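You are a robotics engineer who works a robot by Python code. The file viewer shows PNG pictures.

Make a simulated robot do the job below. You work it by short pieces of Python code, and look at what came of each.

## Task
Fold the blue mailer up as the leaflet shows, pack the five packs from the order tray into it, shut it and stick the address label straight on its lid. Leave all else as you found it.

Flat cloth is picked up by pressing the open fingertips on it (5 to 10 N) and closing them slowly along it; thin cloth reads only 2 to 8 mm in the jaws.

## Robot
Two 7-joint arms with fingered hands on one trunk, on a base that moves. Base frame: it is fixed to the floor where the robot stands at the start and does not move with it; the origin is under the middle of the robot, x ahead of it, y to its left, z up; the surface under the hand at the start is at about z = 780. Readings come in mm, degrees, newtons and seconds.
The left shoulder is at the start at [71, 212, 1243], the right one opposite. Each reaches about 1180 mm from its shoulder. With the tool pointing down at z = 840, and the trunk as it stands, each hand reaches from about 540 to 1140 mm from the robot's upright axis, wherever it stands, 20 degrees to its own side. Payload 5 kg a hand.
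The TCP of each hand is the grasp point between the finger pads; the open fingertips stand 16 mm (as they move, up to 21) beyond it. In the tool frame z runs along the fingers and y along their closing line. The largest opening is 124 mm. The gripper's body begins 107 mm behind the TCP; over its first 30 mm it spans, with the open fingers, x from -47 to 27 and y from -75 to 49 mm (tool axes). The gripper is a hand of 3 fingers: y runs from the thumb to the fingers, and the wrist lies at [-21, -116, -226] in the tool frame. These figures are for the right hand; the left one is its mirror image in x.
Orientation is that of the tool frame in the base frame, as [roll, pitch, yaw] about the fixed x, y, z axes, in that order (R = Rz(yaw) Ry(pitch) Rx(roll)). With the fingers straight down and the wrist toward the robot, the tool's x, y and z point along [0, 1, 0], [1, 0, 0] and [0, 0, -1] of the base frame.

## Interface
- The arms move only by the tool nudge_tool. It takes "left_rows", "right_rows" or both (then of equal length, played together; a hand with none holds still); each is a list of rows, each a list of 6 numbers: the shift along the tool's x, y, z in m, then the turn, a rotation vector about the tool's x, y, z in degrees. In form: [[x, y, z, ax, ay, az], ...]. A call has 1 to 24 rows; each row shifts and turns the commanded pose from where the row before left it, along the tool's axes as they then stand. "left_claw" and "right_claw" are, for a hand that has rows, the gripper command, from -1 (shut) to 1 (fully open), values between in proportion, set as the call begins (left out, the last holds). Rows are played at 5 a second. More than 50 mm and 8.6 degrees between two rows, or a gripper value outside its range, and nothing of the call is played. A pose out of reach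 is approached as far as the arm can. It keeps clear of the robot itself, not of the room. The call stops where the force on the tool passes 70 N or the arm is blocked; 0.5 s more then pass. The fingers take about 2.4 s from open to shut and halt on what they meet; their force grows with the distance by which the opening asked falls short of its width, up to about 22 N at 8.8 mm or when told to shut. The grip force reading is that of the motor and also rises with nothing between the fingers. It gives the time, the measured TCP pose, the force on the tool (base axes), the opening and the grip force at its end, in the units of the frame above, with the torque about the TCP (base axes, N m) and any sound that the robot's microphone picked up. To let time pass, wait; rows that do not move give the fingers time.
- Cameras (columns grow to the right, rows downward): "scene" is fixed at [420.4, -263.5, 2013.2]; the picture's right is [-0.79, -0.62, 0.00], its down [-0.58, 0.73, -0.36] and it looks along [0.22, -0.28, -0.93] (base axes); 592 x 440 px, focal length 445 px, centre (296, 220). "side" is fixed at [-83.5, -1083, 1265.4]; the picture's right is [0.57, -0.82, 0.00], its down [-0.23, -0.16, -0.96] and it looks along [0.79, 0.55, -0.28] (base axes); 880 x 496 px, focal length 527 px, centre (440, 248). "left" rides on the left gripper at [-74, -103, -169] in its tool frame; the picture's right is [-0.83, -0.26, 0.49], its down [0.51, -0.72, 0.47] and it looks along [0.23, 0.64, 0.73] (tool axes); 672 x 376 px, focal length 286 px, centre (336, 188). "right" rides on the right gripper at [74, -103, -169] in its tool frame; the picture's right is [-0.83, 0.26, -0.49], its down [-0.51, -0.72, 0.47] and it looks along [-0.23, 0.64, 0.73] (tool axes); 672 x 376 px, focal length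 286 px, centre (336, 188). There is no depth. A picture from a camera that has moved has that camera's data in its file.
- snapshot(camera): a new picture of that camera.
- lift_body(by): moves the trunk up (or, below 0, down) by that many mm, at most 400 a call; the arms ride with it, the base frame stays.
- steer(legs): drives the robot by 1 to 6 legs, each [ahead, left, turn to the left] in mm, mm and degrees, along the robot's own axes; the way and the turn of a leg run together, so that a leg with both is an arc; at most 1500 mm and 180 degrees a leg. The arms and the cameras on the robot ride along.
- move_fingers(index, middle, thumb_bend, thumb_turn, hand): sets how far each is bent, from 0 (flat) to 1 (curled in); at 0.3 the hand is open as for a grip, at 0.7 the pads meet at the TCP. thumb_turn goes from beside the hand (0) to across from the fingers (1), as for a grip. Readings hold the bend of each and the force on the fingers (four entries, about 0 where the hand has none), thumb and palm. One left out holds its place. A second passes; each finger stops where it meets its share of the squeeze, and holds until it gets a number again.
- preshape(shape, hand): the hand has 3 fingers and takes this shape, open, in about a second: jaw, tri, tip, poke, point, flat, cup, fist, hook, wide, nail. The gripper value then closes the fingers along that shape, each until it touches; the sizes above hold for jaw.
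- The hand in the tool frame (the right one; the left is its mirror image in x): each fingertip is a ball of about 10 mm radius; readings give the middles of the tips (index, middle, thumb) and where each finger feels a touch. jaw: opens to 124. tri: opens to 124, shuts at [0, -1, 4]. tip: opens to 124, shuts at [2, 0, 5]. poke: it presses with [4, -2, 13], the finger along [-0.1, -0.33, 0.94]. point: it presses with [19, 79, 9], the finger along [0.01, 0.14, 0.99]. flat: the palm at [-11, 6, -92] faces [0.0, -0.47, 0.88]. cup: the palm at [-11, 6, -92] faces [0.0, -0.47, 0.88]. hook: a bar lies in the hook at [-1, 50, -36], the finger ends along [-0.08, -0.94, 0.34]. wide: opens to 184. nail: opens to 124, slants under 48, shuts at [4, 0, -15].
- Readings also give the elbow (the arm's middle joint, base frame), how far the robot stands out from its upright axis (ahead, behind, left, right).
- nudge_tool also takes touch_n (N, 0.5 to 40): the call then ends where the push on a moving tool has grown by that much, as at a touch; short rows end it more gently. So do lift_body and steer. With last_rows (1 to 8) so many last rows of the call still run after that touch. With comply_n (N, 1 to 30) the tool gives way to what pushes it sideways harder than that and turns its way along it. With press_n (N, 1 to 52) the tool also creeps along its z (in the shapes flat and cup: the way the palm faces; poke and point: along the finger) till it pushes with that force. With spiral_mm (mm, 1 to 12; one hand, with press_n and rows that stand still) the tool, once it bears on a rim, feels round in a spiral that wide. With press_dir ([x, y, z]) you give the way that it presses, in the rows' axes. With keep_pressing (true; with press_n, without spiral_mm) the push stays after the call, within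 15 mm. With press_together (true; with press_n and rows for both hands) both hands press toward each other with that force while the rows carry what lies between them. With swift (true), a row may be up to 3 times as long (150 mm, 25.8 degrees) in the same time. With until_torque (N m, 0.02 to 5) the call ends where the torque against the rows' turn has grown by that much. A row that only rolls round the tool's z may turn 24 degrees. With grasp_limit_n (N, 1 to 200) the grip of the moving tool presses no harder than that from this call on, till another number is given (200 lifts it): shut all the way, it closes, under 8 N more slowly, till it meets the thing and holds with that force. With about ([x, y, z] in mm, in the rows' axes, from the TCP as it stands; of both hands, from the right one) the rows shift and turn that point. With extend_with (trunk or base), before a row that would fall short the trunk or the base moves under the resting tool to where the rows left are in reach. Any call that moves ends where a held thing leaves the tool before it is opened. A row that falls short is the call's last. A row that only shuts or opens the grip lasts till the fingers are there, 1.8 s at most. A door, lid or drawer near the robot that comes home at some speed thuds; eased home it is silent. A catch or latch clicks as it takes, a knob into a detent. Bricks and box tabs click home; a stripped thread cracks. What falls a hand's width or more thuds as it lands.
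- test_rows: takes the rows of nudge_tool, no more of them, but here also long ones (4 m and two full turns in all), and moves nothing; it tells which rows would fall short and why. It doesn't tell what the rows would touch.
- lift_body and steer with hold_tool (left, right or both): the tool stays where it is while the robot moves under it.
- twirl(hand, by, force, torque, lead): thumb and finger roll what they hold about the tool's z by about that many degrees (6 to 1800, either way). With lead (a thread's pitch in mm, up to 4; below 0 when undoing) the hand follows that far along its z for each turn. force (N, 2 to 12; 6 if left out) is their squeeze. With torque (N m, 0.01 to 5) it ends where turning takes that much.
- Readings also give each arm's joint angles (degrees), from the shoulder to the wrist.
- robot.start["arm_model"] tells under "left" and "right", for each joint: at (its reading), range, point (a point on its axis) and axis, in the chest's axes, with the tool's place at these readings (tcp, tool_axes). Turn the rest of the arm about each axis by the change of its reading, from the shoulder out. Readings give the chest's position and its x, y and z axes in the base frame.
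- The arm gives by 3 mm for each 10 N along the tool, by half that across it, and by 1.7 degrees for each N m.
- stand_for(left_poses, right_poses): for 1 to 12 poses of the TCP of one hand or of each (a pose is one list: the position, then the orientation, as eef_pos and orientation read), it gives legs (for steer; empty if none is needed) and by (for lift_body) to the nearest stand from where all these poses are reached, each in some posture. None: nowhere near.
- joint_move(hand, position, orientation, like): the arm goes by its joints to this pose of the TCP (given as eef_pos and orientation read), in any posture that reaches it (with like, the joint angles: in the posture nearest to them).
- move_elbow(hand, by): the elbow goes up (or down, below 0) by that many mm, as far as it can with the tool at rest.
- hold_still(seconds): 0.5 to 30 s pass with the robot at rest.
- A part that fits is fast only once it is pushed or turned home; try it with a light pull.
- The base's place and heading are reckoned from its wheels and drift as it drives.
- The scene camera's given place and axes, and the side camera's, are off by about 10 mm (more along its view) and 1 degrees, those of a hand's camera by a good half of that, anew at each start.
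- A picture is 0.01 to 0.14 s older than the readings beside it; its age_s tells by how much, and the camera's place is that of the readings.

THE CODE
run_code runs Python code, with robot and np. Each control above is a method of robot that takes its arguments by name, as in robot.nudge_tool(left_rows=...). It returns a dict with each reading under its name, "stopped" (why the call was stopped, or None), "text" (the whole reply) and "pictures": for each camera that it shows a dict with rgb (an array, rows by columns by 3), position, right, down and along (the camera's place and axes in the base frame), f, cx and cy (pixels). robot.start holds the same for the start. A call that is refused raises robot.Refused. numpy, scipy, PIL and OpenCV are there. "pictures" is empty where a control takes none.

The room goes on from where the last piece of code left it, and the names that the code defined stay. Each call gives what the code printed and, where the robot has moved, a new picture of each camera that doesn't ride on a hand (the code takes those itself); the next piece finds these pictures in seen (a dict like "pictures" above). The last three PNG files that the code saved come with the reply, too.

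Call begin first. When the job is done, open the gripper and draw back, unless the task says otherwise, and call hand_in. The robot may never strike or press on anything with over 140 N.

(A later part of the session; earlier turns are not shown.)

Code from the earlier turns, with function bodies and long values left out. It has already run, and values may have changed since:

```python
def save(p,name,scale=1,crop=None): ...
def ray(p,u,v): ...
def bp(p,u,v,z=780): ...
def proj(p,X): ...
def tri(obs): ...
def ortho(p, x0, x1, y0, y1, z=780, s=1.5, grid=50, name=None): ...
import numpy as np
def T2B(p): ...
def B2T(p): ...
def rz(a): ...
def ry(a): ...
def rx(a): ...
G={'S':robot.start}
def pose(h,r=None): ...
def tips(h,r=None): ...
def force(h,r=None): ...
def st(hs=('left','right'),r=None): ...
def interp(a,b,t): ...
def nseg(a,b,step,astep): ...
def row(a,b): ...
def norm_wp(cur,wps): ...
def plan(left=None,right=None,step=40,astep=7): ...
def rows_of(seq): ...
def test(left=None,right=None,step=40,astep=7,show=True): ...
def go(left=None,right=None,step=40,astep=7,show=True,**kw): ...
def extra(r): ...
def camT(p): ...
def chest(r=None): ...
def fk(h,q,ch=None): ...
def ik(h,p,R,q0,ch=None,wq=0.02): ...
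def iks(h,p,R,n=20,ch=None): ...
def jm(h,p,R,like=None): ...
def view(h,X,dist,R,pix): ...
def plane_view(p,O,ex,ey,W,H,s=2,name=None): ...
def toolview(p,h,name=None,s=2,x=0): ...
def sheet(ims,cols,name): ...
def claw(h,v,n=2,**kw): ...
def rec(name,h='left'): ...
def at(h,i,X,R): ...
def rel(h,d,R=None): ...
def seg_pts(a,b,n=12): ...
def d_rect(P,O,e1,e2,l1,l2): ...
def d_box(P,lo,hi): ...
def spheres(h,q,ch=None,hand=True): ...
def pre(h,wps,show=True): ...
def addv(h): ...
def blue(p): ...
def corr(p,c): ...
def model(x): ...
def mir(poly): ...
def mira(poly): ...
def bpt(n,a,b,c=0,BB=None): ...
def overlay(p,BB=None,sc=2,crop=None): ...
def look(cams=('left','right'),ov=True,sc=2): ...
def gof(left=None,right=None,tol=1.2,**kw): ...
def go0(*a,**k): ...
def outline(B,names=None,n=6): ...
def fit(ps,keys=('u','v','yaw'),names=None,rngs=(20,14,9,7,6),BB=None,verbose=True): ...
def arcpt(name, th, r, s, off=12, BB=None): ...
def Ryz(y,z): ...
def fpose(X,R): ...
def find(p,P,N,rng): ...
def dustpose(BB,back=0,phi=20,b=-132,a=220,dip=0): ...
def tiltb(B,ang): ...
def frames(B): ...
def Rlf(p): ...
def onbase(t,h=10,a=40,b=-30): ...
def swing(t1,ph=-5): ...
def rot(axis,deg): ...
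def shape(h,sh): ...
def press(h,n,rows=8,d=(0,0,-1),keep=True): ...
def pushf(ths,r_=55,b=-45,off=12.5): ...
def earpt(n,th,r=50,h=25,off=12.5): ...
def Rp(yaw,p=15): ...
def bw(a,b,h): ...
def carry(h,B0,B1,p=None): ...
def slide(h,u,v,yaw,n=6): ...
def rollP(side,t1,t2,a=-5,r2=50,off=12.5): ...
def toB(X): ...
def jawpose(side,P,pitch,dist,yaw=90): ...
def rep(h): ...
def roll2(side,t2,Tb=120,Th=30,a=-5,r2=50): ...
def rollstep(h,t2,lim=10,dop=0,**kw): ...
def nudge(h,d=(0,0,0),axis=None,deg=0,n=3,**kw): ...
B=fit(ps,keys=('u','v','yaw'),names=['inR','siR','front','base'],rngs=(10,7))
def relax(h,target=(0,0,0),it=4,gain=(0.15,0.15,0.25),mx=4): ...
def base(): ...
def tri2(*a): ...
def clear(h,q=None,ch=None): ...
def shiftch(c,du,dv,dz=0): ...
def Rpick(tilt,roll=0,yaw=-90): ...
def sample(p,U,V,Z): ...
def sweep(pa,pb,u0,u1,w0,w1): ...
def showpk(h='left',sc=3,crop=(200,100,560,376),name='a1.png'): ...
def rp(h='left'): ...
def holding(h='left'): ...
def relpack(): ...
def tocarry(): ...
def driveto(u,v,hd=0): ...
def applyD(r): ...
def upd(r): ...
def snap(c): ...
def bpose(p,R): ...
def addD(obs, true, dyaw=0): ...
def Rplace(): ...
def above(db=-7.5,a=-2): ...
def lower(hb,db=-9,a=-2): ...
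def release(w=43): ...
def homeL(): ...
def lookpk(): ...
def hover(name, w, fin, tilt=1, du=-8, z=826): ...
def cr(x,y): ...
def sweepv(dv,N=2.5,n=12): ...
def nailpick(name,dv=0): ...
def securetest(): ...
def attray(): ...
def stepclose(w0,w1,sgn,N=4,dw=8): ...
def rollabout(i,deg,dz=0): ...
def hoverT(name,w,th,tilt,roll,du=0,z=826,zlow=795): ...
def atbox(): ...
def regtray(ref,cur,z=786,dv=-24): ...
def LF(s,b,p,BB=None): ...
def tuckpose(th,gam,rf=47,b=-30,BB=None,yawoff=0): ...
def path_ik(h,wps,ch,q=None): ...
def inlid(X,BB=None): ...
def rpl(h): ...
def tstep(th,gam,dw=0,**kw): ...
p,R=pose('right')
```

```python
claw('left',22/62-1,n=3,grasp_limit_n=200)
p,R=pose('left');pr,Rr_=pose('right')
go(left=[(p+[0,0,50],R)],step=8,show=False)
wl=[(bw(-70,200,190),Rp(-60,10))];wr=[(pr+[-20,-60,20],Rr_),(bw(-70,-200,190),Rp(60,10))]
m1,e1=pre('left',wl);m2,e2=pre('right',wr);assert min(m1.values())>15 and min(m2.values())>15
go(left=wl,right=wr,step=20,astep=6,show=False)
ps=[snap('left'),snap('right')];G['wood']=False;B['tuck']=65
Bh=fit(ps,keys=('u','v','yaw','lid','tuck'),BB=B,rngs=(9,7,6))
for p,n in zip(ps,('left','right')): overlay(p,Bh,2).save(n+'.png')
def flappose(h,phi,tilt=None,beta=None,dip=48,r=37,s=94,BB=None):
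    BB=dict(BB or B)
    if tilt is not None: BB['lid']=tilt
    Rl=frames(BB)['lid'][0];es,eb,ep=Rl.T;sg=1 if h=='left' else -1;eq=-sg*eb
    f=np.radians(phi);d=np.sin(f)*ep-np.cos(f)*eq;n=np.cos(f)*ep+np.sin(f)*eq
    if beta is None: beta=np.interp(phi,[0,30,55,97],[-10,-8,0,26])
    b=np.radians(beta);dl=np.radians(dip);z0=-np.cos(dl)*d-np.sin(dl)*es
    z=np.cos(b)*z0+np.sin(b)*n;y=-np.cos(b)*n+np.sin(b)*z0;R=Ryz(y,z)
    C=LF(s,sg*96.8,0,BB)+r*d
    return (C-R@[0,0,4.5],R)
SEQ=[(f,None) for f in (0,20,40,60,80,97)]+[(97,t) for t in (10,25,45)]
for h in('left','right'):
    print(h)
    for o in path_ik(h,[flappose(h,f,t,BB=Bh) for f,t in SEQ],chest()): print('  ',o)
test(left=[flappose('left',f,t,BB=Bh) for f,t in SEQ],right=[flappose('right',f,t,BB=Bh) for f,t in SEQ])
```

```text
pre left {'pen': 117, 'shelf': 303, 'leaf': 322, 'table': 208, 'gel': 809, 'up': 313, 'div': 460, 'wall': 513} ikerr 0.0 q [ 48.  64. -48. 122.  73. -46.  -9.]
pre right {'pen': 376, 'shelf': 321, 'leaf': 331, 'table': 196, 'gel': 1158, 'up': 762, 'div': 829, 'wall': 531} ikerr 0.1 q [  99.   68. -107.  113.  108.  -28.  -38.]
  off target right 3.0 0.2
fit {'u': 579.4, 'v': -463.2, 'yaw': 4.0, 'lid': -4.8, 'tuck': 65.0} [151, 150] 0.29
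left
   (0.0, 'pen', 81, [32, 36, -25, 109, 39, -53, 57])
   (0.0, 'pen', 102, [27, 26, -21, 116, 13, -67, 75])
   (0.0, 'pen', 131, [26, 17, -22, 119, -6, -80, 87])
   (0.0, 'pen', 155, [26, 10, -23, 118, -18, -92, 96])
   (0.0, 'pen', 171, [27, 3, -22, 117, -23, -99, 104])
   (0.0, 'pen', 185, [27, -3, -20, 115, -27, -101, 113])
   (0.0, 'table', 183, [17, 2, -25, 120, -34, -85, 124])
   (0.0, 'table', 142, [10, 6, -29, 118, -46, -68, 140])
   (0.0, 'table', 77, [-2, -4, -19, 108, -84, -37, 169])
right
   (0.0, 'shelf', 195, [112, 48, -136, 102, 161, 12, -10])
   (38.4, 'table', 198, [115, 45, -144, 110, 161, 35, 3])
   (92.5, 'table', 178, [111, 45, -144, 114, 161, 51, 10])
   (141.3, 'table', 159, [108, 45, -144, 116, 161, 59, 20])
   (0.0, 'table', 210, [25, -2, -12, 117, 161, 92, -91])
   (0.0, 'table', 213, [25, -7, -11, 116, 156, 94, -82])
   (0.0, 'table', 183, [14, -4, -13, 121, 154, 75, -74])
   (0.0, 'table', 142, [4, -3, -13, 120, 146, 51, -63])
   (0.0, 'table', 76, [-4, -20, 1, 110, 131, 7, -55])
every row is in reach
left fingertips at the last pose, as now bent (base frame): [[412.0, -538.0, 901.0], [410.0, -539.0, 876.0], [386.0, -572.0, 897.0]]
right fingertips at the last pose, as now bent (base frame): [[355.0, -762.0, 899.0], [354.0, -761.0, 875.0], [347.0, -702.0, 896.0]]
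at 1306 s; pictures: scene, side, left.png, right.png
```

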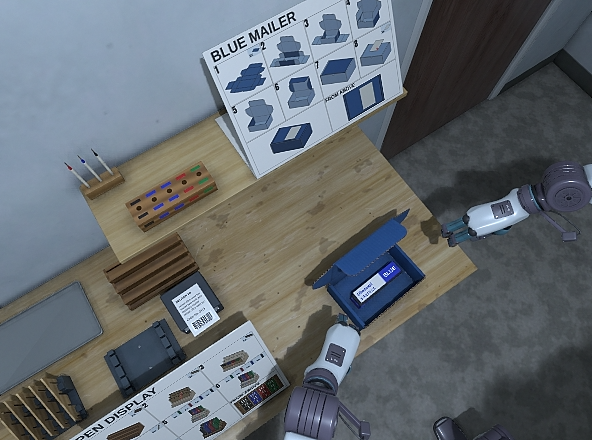

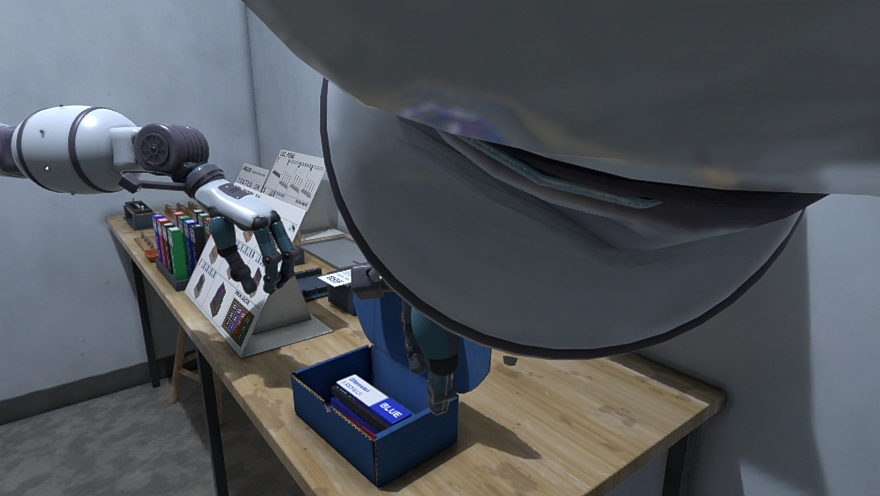

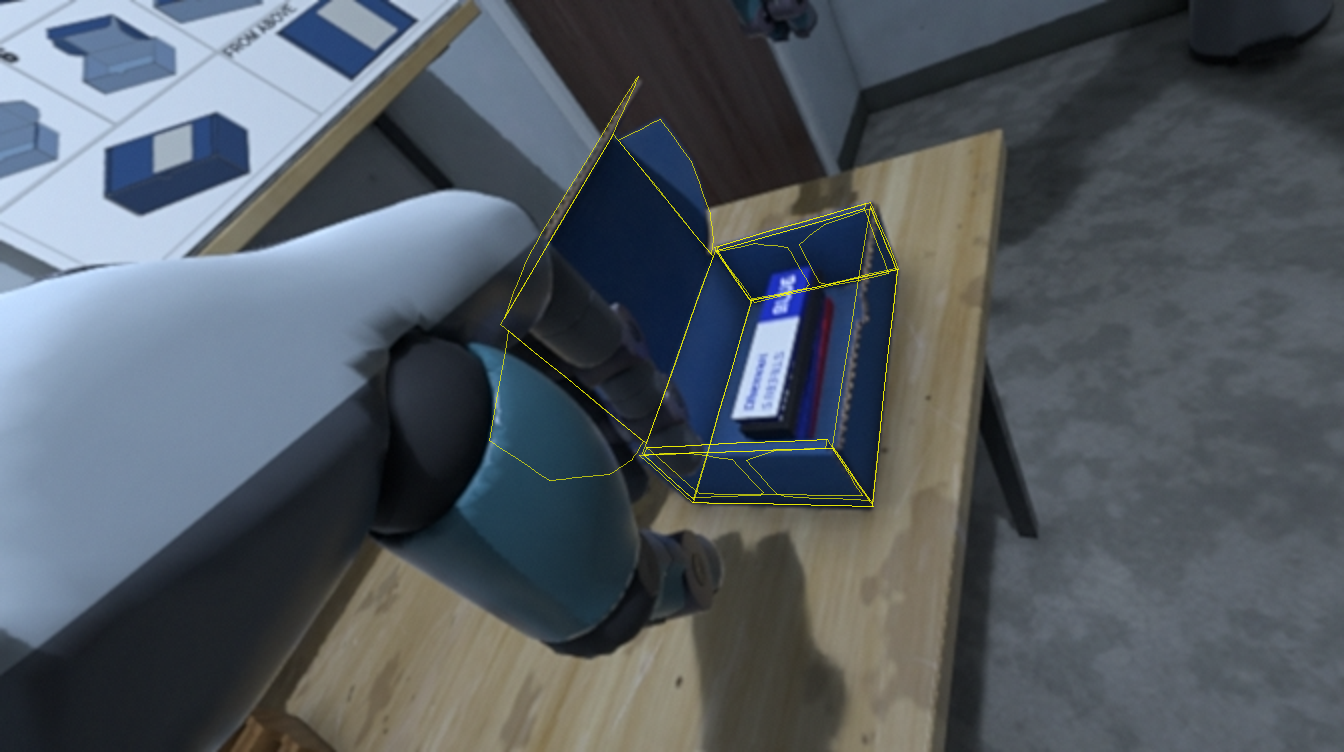

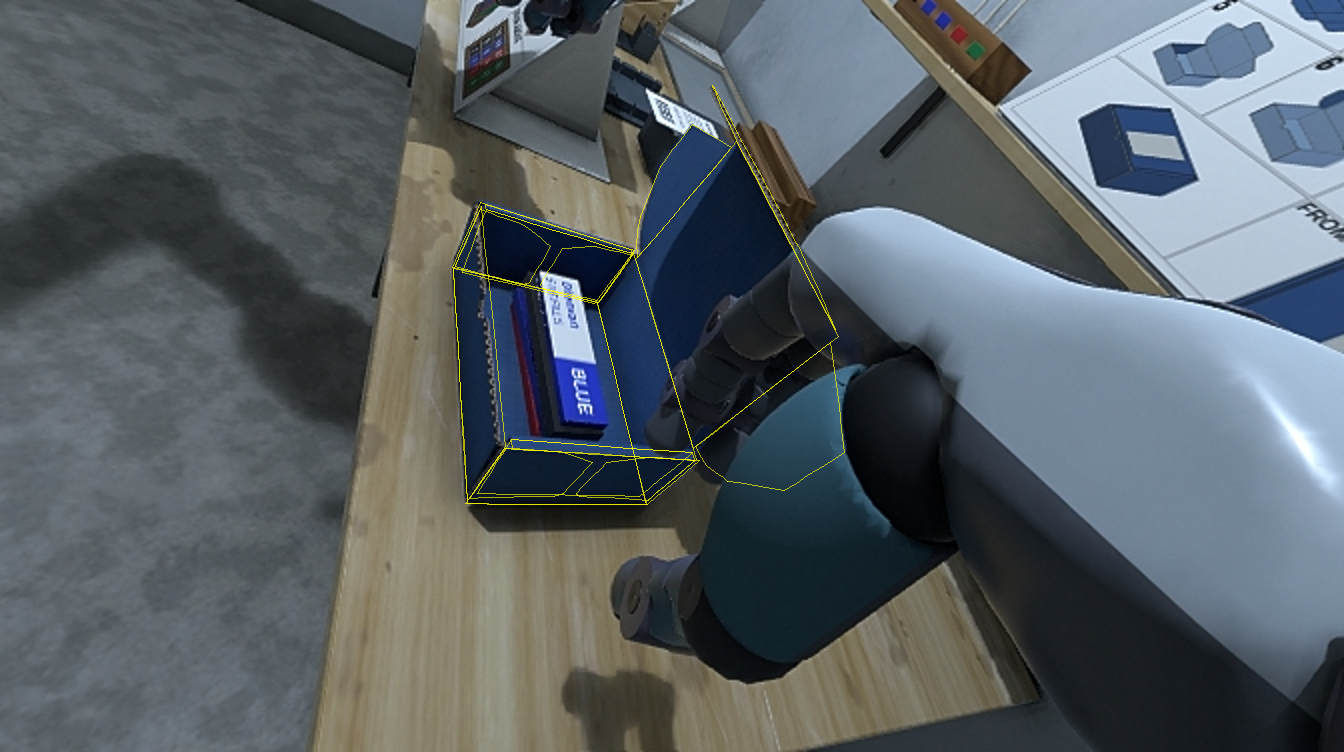

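```python
B.update({k:Bh[k] for k in ('u','v','yaw','lid','tuck')})
seed=np.array([40,36,-30,109,39,-53,57.])
for du,dv in ((-100,-60),(-180,-60)):
  for h in('left','right'):
    print(du,h)
    for o in path_ik(h,[flappose(h,f,t) for f,t in SEQ],shiftch(chest(),du,dv),seed): print('  ',o)
```

```text
-100 left
   (0.0, 'pen', 81, [43, 37, -28, 92, 52, -48, 47])
   (0.0, 'pen', 102, [36, 29, -22, 101, 22, -59, 71])
   (0.0, 'pen', 131, [35, 22, -21, 105, 2, -73, 86])
   (0.0, 'pen', 155, [36, 15, -21, 105, -8, -86, 97])
   (0.0, 'pen', 171, [36, 9, -19, 104, -13, -93, 106])
   (0.0, 'pen', 185, [36, 4, -17, 103, -17, -96, 115])
   (0.0, 'table', 183, [27, 7, -20, 109, -24, -81, 124])
   (0.0, 'table', 142, [19, 9, -22, 109, -37, -64, 138])
   (0.0, 'table', 77, [11, 6, -20, 100, -71, -42, 169])
-100 right
   (0.0, 'shelf', 195, [49, 28, -33, 86, 53, -50, 41])
   (0.0, 'table', 216, [42, 22, -27, 96, 23, -59, 65])
   (0.0, 'table', 219, [39, 15, -26, 101, 2, -71, 82])
   (0.0, 'table', 221, [39, 9, -25, 101, -9, -83, 93])
   (0.0, 'table', 219, [39, 3, -23, 99, -14, -90, 103])
   (0.0, 'table', 214, [39, -2, -21, 98, -18, -93, 112])
   (0.0, 'table', 183, [29, 1, -24, 105, -24, -78, 120])
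   (0.0, 'table', 142, [21, 4, -26, 106, -36, -60, 133])
   (0.0, 'table', 76, [15, 6, -28, 97, -69, -41, 169])
-180 left
   (0.0, 'pen', 81, [52, 30, -29, 76, 55, -47, 37])
   (0.0, 'pen', 102, [45, 24, -22, 88, 23, -56, 65])
   (0.0, 'pen', 131, [43, 18, -21, 92, 3, -69, 83])
   (0.0, 'pen', 155, [43, 12, -20, 92, -8, -80, 95])
   (0.0, 'pen', 171, [44, 6, -17, 91, -13, -87, 105])
   (0.0, 'pen', 185, [44, 2, -15, 89, -17, -90, 114])
   (0.0, 'table', 183, [35, 4, -17, 97, -23, -76, 123])
   (0.0, 'table', 142, [27, 6, -20, 98, -36, -60, 136])
   (0.0, 'table', 77, [20, 3, -18, 90, -70, -39, 169])
-180 right
   (0.0, 'shelf', 195, [57, 22, -32, 69, 57, -49, 30])
   (0.0, 'table', 216, [49, 17, -26, 82, 25, -55, 58])
   (0.0, 'table', 219, [46, 11, -24, 87, 3, -66, 77])
   (0.0, 'table', 221, [46, 5, -23, 87, -9, -77, 91])
   (0.0, 'table', 219, [46, 0, -20, 86, -14, -84, 101])
   (0.0, 'table', 214, [46, -4, -17, 84, -18, -87, 111])
   (0.0, 'table', 183, [37, -2, -20, 93, -24, -73, 119])
   (0.0, 'table', 142, [29, 0, -22, 94, -35, -55, 131])
   (0.0, 'table', 76, [23, 2, -23, 87, -70, -36, 169])
at 1306 s; pictures: none, as the robot has not moved
```

```python
driveto(-165,-512,4)
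ps=[snap('left'),snap('right')];G['wood']=False
Bh=fit(ps,BB=dict(B,u=B['u']-100,v=B['v']-50) if False else B,rngs=(20,14,9,7,6));addD((Bh['u'],Bh['v']),(B['u'],B['v']),B['yaw']-Bh['yaw'])
st('left');st('right')
W={}
for h in('left','right'):
    p,R=flappose(h,0);W[h]=[(p-R[:,2]*130-frames(B)['base'][0][:,0]*40,R),(p-R[:,2]*60,R)]
    m,e=pre(h,W[h]);assert min(m.values())>15
test(**W)
```

```text
base [-159.8 -520.5    3.7] None
fit {'u': 578.3, 'v': -462.9, 'yaw': 4.2} [121, 134] 0.43
drift step [ 1.1 -0.3] -0.2 base [-159.  -518.3    3.5]
L p [ 391.  -298.4  972.2] y [0.61, -0.77, 0.18] z [0.11, -0.14, -0.98] F [0.1 0.  0.4] w 20.5 g 0.0 ff [0.1, 0.0, 0.0, 0.0, 0.1, 0.0] elb [ -19.  128. 1174.] q [48, 64, -49, 122, 72, -45, -9]
R p [ 447.  -696.6  973.1] y [0.37, 0.91, 0.17] z [0.07, 0.16, -0.99] F [ 0.2 -0.   0.5] w 38.1 g 0.1 ff [0.0, 0.0, 0.1, 0.0, 0.0, 0.0] elb [  124. -1136.  1349.] q [106, 67, -116, 112, 112, -25, -40]
pre left {'pen': 52, 'shelf': 228, 'leaf': 255, 'table': 257, 'gel': 824, 'up': 365, 'div': 493, 'wall': 437} ikerr 0.0 q [ 53.  44. -41.  93.  60. -44.  50.]
pre right {'pen': 546, 'shelf': 192, 'leaf': 203, 'table': 257, 'gel': 1290, 'up': 999, 'div': 1015, 'wall': 402} ikerr 2.8 q [ 116.   43. -138.   92.  161.    6.   -2.]
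every row is in reach
left fingertips at the last pose, as now bent (base frame): [[529.0, -510.0, 997.0], [534.0, -491.0, 980.0], [489.0, -497.0, 990.0]]
right fingertips at the last pose, as now bent (base frame): [[452.0, -838.0, 997.0], [447.0, -855.0, 981.0], [393.0, -823.0, 990.0]]
at 1308 s; pictures: scene, side
```

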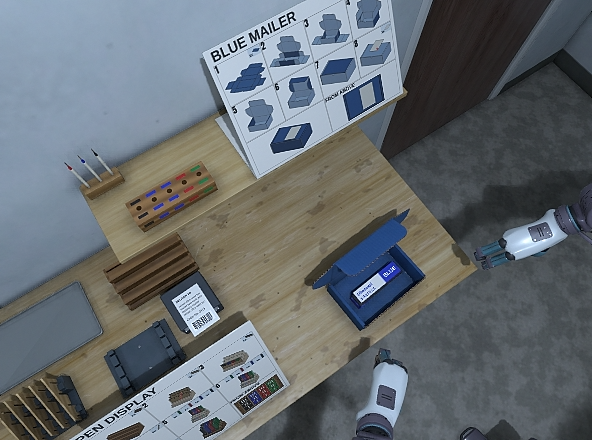

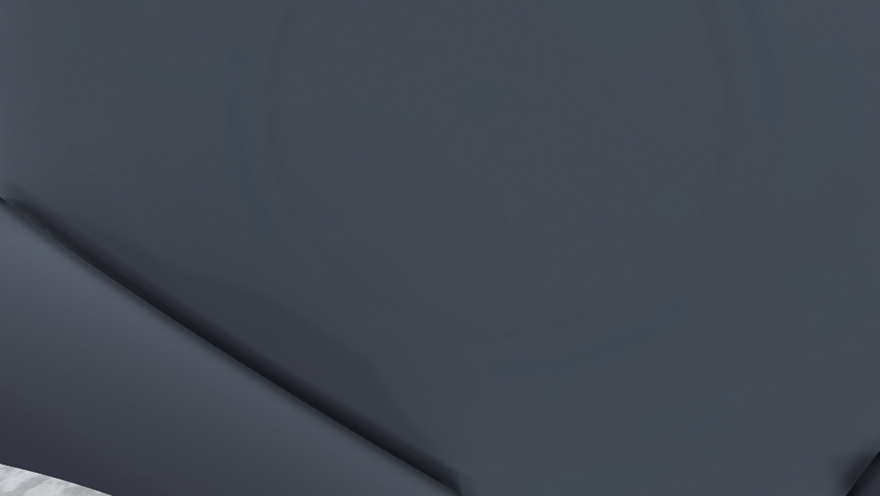

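```python
r=upd(robot.move_elbow(hand='right',by=-230));extra(r);st('right')
for h in W: m,e=pre(h,W[h]);assert min(m.values())>15
go(**W,step=20,astep=5,left_claw=30/62-1,right_claw=30/62-1)
ps=[snap('left'),snap('right')];G['wood']=False
Bh=fit(ps,keys=('u','v','yaw','lid'),BB=B,rngs=(7,6))
look(('left','right'))
test(left=[flappose('left',f,t) for f,t in SEQ],right=[flappose('right',f,t) for f,t in SEQ])
```

```text
R p [ 447.2 -696.3  973.5] y [0.37, 0.91, 0.17] z [0.06, 0.16, -0.99] F [ 0.3 -0.8 -0.3] w 38.1 g 0.2 ff [0.1, 0.1, 0.0, 0.1, 0.0, 0.1] elb [   54. -1104.  1116.] q [40, 57, -32, 112, 86, -59, -33]
pre left {'pen': 52, 'shelf': 228, 'leaf': 255, 'table': 257, 'gel': 824, 'up': 365, 'div': 493, 'wall': 437} ikerr 0.0 q [ 53.  44. -41.  93.  60. -44.  50.]
pre right {'pen': 546, 'shelf': 192, 'leaf': 203, 'table': 257, 'gel': 1290, 'up': 999, 'div': 1015, 'wall': 402} ikerr 0.0 q [ 47.  36. -29.  92.  56. -52.  43.]
L p [ 638.  -282.2  995.1] y [0.98, 0.18, 0.04] z [0.15, -0.65, -0.75] F [ 0.3 -1.3  0.5] w 28.0 g 0.1 ff [0.0, 0.1, 0.0, 0.1, 0.0, 0.0] elb [  85.   30. 1096.] q [53, 44, -41, 93, 60, -44, 50]
R p [ 662.9 -633.9  993.6] y [1.0, -0.05, 0.04] z [0.06, 0.66, -0.75] F [ 0.4  0.1 -0.4] w 31.5 g 0.3 ff [0.0, 0.0, 0.0, 0.0, 0.0, 0.0] elb [ 143. -979. 1048.] q [48, 37, -30, 92, 56, -51, 44]
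fit {'u': 584.5, 'v': -463.6, 'yaw': 3.6, 'lid': -3.8} [86, 85] 0.47
every row is in reach
left fingertips at the last pose, as now bent (base frame): [[414.0, -536.0, 899.0], [412.0, -537.0, 874.0], [383.0, -576.0, 896.0]]
right fingertips at the last pose, as now bent (base frame): [[354.0, -758.0, 900.0], [354.0, -755.0, 876.0], [347.0, -707.0, 897.0]]
at 1317 s; pictures: scene, side, left.png, right.png
```

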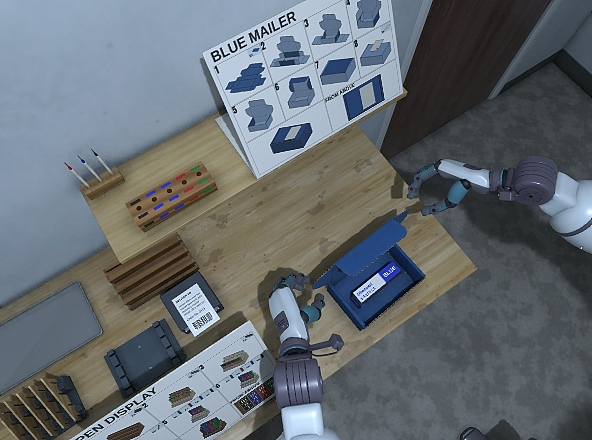

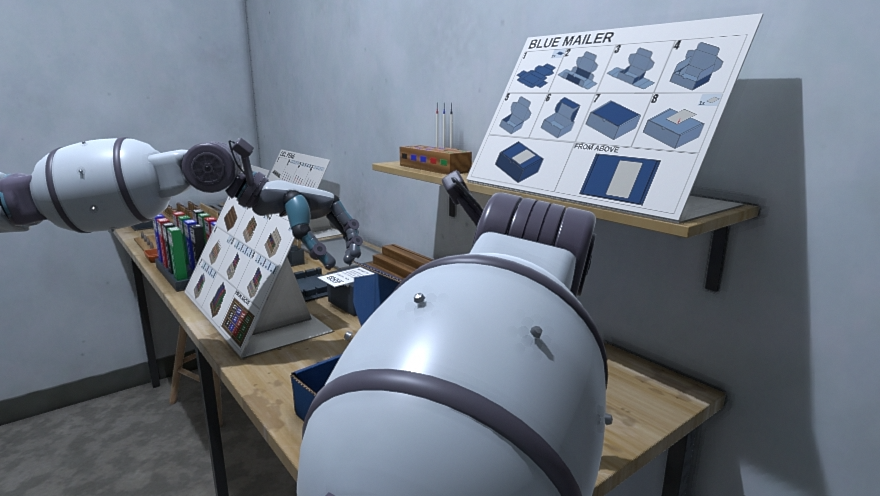

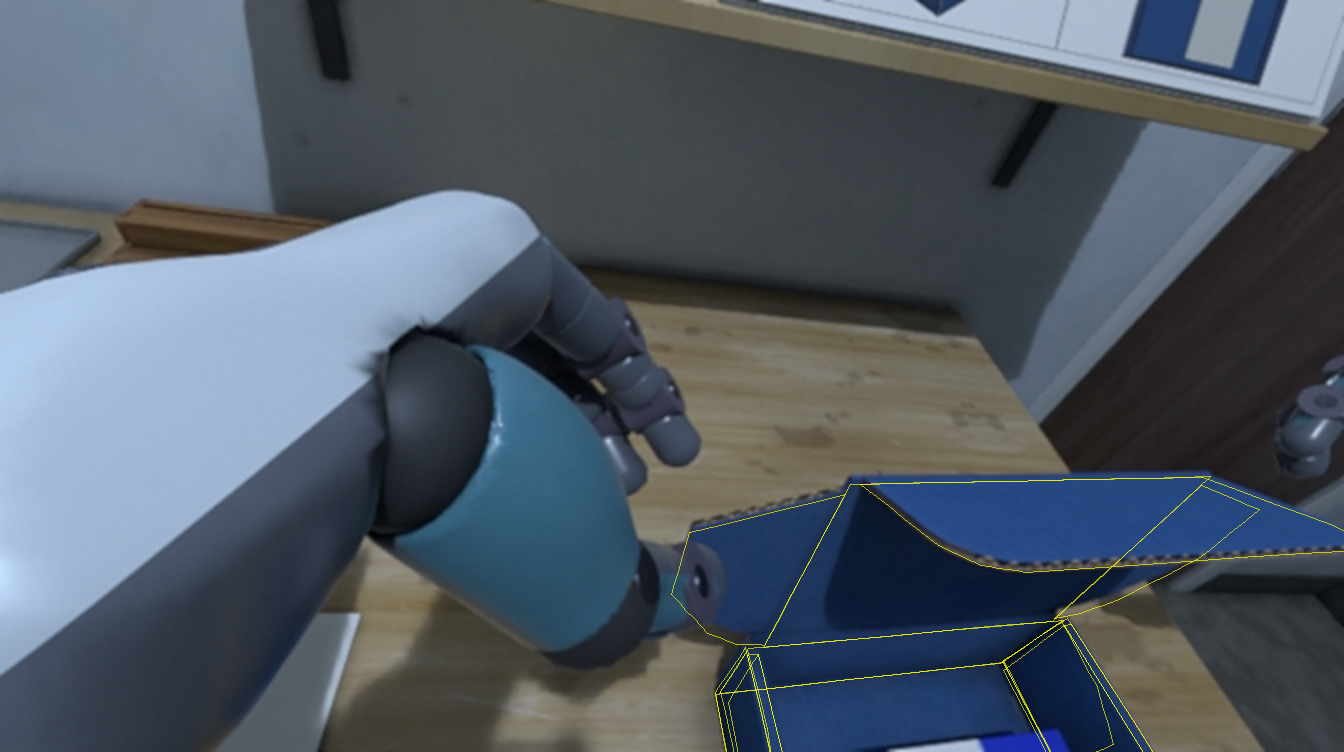

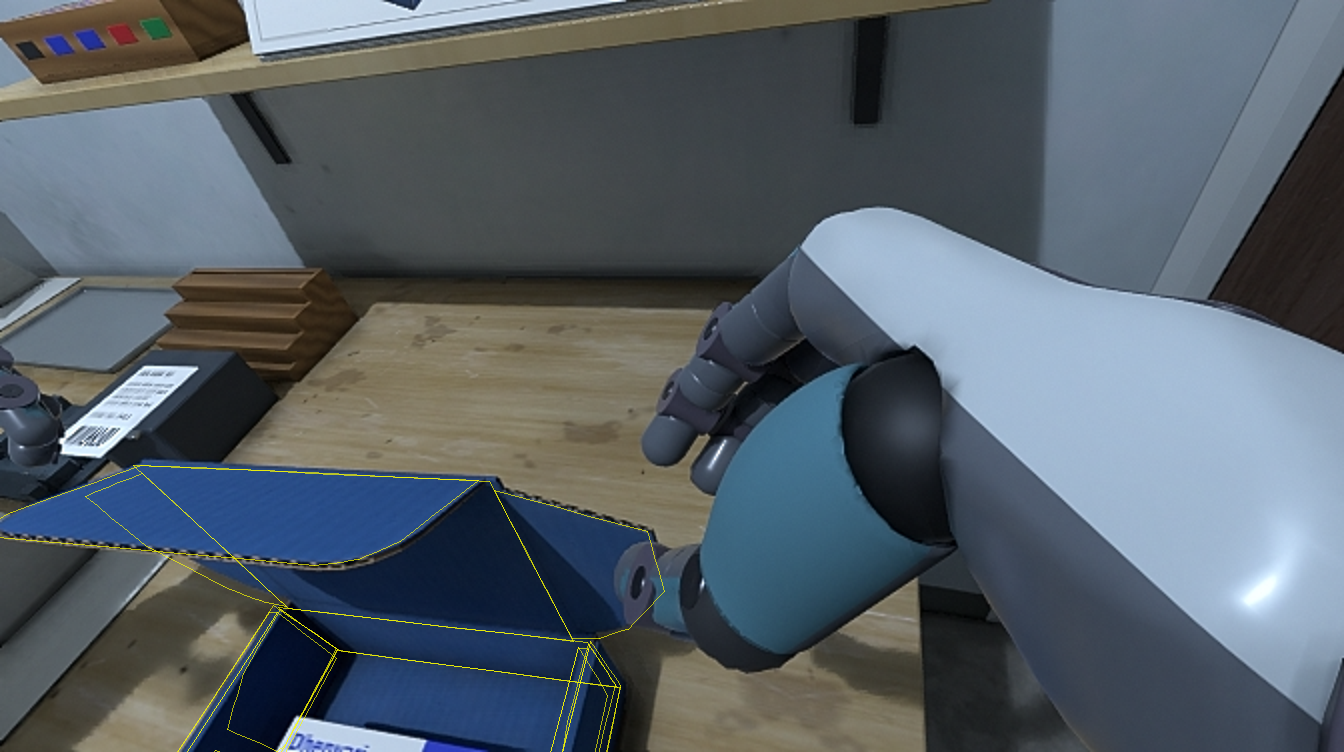

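```python
B.update(u=581.5,v=-463.4,yaw=3.9,lid=-4.5)
def rp2():
    r=upd(robot.hold_still(seconds=0.5));Rb=frames(B)['base'][0]
    for h in('left','right'):
        t=tips(h);print('  ',h[0],'I',inlid(t[0]),'M',inlid(t[1]),'T',inlid(t[2]),'F',(Rb.T@force(h)).round(1),'ff',[r[h+'_finger forces'][i] for i in (0,1,4)],'w',r[h+'_width'])
    extra(r)
gof(left=[flappose('left',0,beta=0)],right=[flappose('right',0,beta=0)],step=8,astep=3,show=False);rp2()
r=upd(robot.nudge_tool(left_rows=[[0]*6]*4,right_rows=[[0]*6]*4,left_claw=-1,right_claw=-1,grasp_limit_n=14));extra(r);rp2()
def fstep(phi,tilt=None,**kw):
    go(left=[flappose('left',phi,tilt,**kw)],right=[flappose('right',phi,tilt,**kw)],step=3,astep=2.5,show=False)
    if tilt is not None: B['lid']=tilt
    B['duL']=B['duR']=phi;print(phi,tilt);rp2()
for f in (10,25): fstep(f)
look(('left','right'))
```

```text
l I [100.5 126.  -22.6] M [ 84.7 144.2 -25.1] T [ 95.4 132.7  27.5] F [-0.1  0.4  0.5] ff [0.0, 0.0, 0.0] w 28.0
   r I [  98.3 -125.4  -23.1] M [  83.5 -143.2  -22.9] T [  94.5 -133.1   28. ] F [ 0.2  0.3 -0.4] ff [0.1, 0.1, 0.1] w 31.5
   l I [ 99.3 125.7  -8. ] M [ 84.2 143.2  -8.9] T [ 95.1 133.5   9.6] F [-0.7 -1.4  0.3] ff [8.8, 4.5, 13.4] w 0.0
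   r I [  98.2 -125.3   -5.6] M [  82.7 -143.5   -5.4] T [  93.9 -133.4   14.1] F [0.2 1.  0.6] ff [7.4, 4.4, 11.4] w 0.5
10 None
   l I [ 99.4 128.7  -6.1] M [ 83.9 145.8  -4.4] T [ 93.1 131.4  12.4] F [-0.4 -3.1 -0.1] ff [8.0, 5.2, 13.4] w 0.0
   r I [ 101.9 -128.2   -1.6] M [  85.4 -145.7   -0.3] T [  95.7 -130.2   17.3] F [0.1 3.5 0.1] ff [6.9, 5.6, 12.6] w 1.2
25 None
   l I [ 98.6 129.3   4.6] M [ 82.6 146.9  10.5] T [ 92.4 127.3  23.2] F [-0.1 -0.  -0.7] ff [7.4, 6.8, 14.1] w 0.0
   r I [  99.  -128.1    7.8] M [  83.2 -145.2   13. ] T [  92.8 -124.6   25.7] F [ 0.1  1.2 -0.7] ff [5.8, 7.4, 13.3] w 0.7
at 1329 s; pictures: scene, side, left.png, right.png
```

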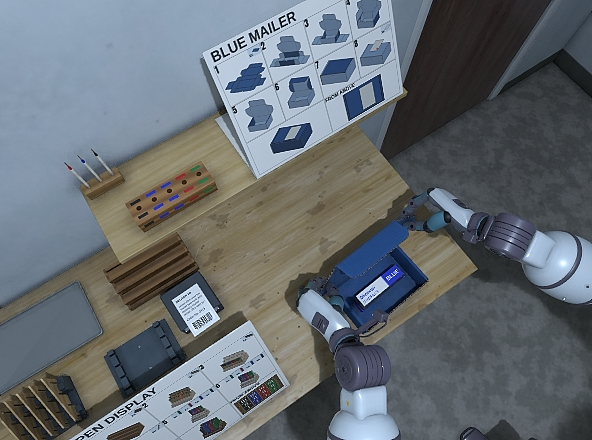

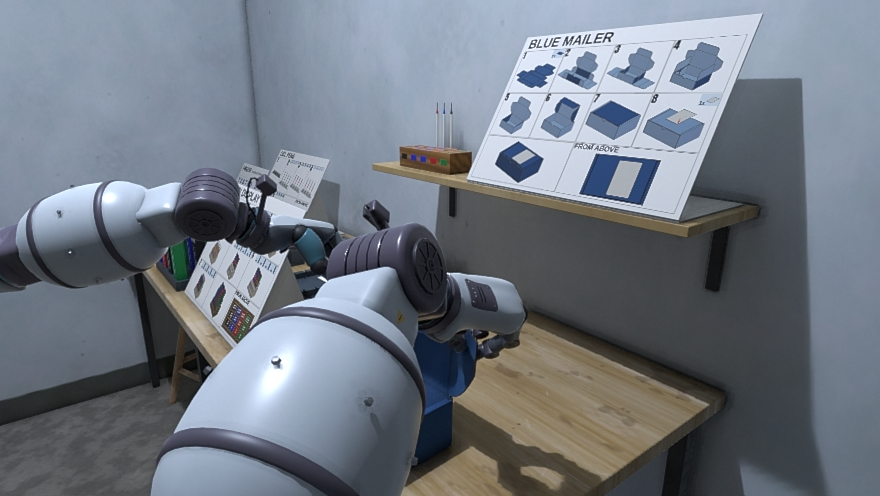

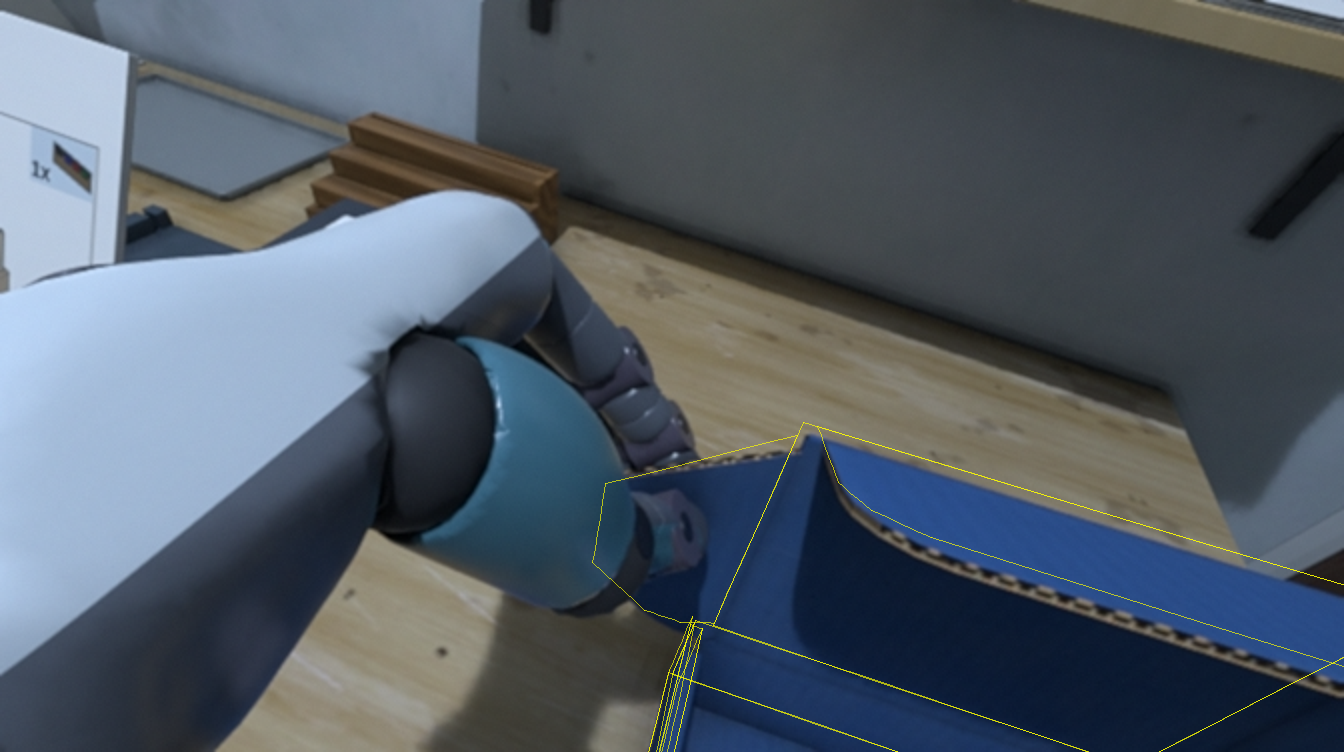

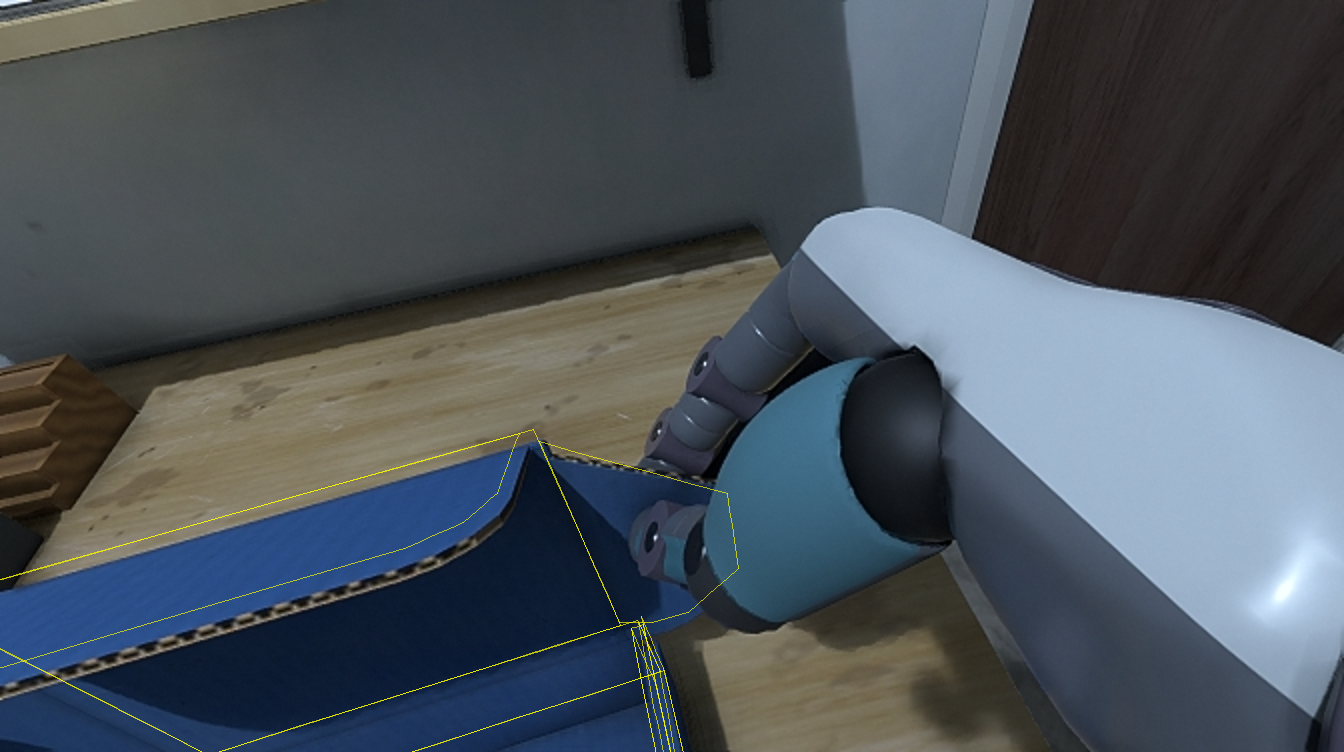

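```python
import inspect
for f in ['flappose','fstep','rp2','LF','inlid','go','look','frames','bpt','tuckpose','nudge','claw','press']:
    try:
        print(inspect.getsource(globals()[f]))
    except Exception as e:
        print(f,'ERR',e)
print(B)
rp2()
```

```text
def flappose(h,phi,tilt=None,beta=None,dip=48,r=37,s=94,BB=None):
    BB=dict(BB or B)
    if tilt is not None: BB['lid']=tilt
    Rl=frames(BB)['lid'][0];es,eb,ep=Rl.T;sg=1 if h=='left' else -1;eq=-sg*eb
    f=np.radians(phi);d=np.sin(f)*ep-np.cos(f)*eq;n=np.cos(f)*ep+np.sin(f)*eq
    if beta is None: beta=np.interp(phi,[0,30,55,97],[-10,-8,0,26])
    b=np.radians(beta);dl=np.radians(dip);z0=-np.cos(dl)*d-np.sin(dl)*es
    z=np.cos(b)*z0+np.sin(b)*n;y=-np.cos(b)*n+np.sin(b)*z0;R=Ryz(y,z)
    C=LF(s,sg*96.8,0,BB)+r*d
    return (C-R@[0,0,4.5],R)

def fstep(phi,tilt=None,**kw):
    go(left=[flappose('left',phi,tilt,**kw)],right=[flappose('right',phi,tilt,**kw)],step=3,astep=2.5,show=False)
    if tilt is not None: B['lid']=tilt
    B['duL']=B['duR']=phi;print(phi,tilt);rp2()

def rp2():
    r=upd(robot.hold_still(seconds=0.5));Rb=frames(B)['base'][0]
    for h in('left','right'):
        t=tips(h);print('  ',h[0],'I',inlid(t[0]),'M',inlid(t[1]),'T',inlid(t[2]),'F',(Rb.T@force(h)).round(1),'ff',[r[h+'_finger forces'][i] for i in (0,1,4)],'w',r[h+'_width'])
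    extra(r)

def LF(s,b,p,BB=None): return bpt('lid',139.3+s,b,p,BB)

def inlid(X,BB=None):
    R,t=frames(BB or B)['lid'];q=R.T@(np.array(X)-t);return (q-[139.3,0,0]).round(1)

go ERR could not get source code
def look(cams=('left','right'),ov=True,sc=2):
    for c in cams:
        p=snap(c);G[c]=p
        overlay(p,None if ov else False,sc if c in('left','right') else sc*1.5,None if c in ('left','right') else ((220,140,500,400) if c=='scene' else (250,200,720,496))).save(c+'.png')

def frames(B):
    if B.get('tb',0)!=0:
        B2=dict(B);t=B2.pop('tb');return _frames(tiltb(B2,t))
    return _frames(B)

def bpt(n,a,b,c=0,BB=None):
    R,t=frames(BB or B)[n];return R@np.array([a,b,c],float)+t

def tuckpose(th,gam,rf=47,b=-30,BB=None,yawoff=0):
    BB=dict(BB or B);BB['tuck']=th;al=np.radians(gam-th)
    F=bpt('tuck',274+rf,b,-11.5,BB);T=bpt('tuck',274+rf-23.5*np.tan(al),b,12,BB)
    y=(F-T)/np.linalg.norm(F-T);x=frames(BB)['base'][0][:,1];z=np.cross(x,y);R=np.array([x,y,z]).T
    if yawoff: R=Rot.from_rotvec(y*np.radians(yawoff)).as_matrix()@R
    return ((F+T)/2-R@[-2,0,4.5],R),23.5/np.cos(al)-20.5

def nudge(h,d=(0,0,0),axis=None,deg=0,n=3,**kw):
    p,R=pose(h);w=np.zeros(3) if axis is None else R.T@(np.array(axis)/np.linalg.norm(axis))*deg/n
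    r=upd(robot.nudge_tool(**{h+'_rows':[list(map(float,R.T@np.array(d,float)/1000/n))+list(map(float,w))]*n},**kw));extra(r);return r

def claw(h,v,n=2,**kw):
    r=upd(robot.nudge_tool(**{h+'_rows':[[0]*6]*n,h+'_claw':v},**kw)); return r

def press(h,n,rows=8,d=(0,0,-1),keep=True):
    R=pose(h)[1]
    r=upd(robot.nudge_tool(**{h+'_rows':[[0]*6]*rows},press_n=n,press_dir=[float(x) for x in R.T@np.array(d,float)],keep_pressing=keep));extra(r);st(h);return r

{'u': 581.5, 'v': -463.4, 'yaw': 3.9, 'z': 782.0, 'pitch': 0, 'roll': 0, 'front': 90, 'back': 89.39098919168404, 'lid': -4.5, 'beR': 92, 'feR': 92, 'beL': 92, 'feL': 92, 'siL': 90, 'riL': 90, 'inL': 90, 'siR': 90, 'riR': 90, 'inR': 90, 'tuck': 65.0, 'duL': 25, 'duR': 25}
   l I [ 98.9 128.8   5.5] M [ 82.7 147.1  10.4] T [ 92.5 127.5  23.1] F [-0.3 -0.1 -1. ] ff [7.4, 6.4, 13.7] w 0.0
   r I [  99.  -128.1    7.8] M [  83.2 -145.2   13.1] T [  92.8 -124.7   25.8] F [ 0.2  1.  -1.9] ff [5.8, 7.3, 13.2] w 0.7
at 1330 s; pictures: scene, side
```

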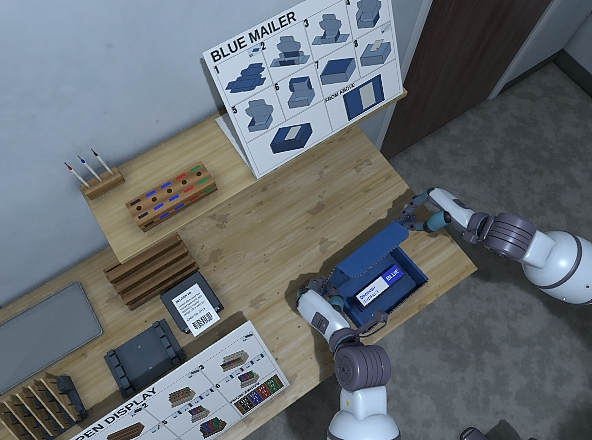

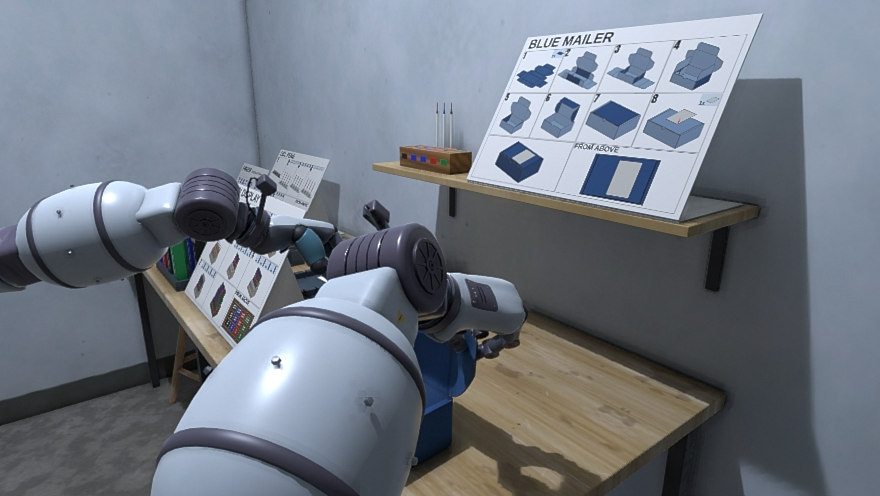

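```python
fstep(40)
fstep(55)
look()
```

```text
40 None
   l I [ 99.3 127.1  15.2] M [ 83.2 143.4  24.8] T [ 93.9 122.3  32.7] F [-0.   2.8  0.4] ff [8.2, 6.3, 12.4] w 0.0
   r I [ 101.2 -126.5   14.3] M [  86.2 -139.    25.5] T [  96.1 -118.9   33.1] F [-1.5 -2.7 -0.8] ff [7.2, 6.8, 12.3] w 0.0
55 None
   l I [ 99.6 122.5  18.8] M [ 83.4 132.8  33.3] T [ 95.9 111.7  35.3] F [ 0.4  3.5 -0.7] ff [8.9, 5.7, 11.9] w 0.0
   r I [  99.9 -122.5   21.4] M [  85.  -132.3   36.4] T [  96.8 -111.1   37.7] F [ 0.7 -3.8 -0.4] ff [8.6, 5.6, 11.0] w 0.0
at 1334 s; pictures: scene, side, left.png, right.png
```

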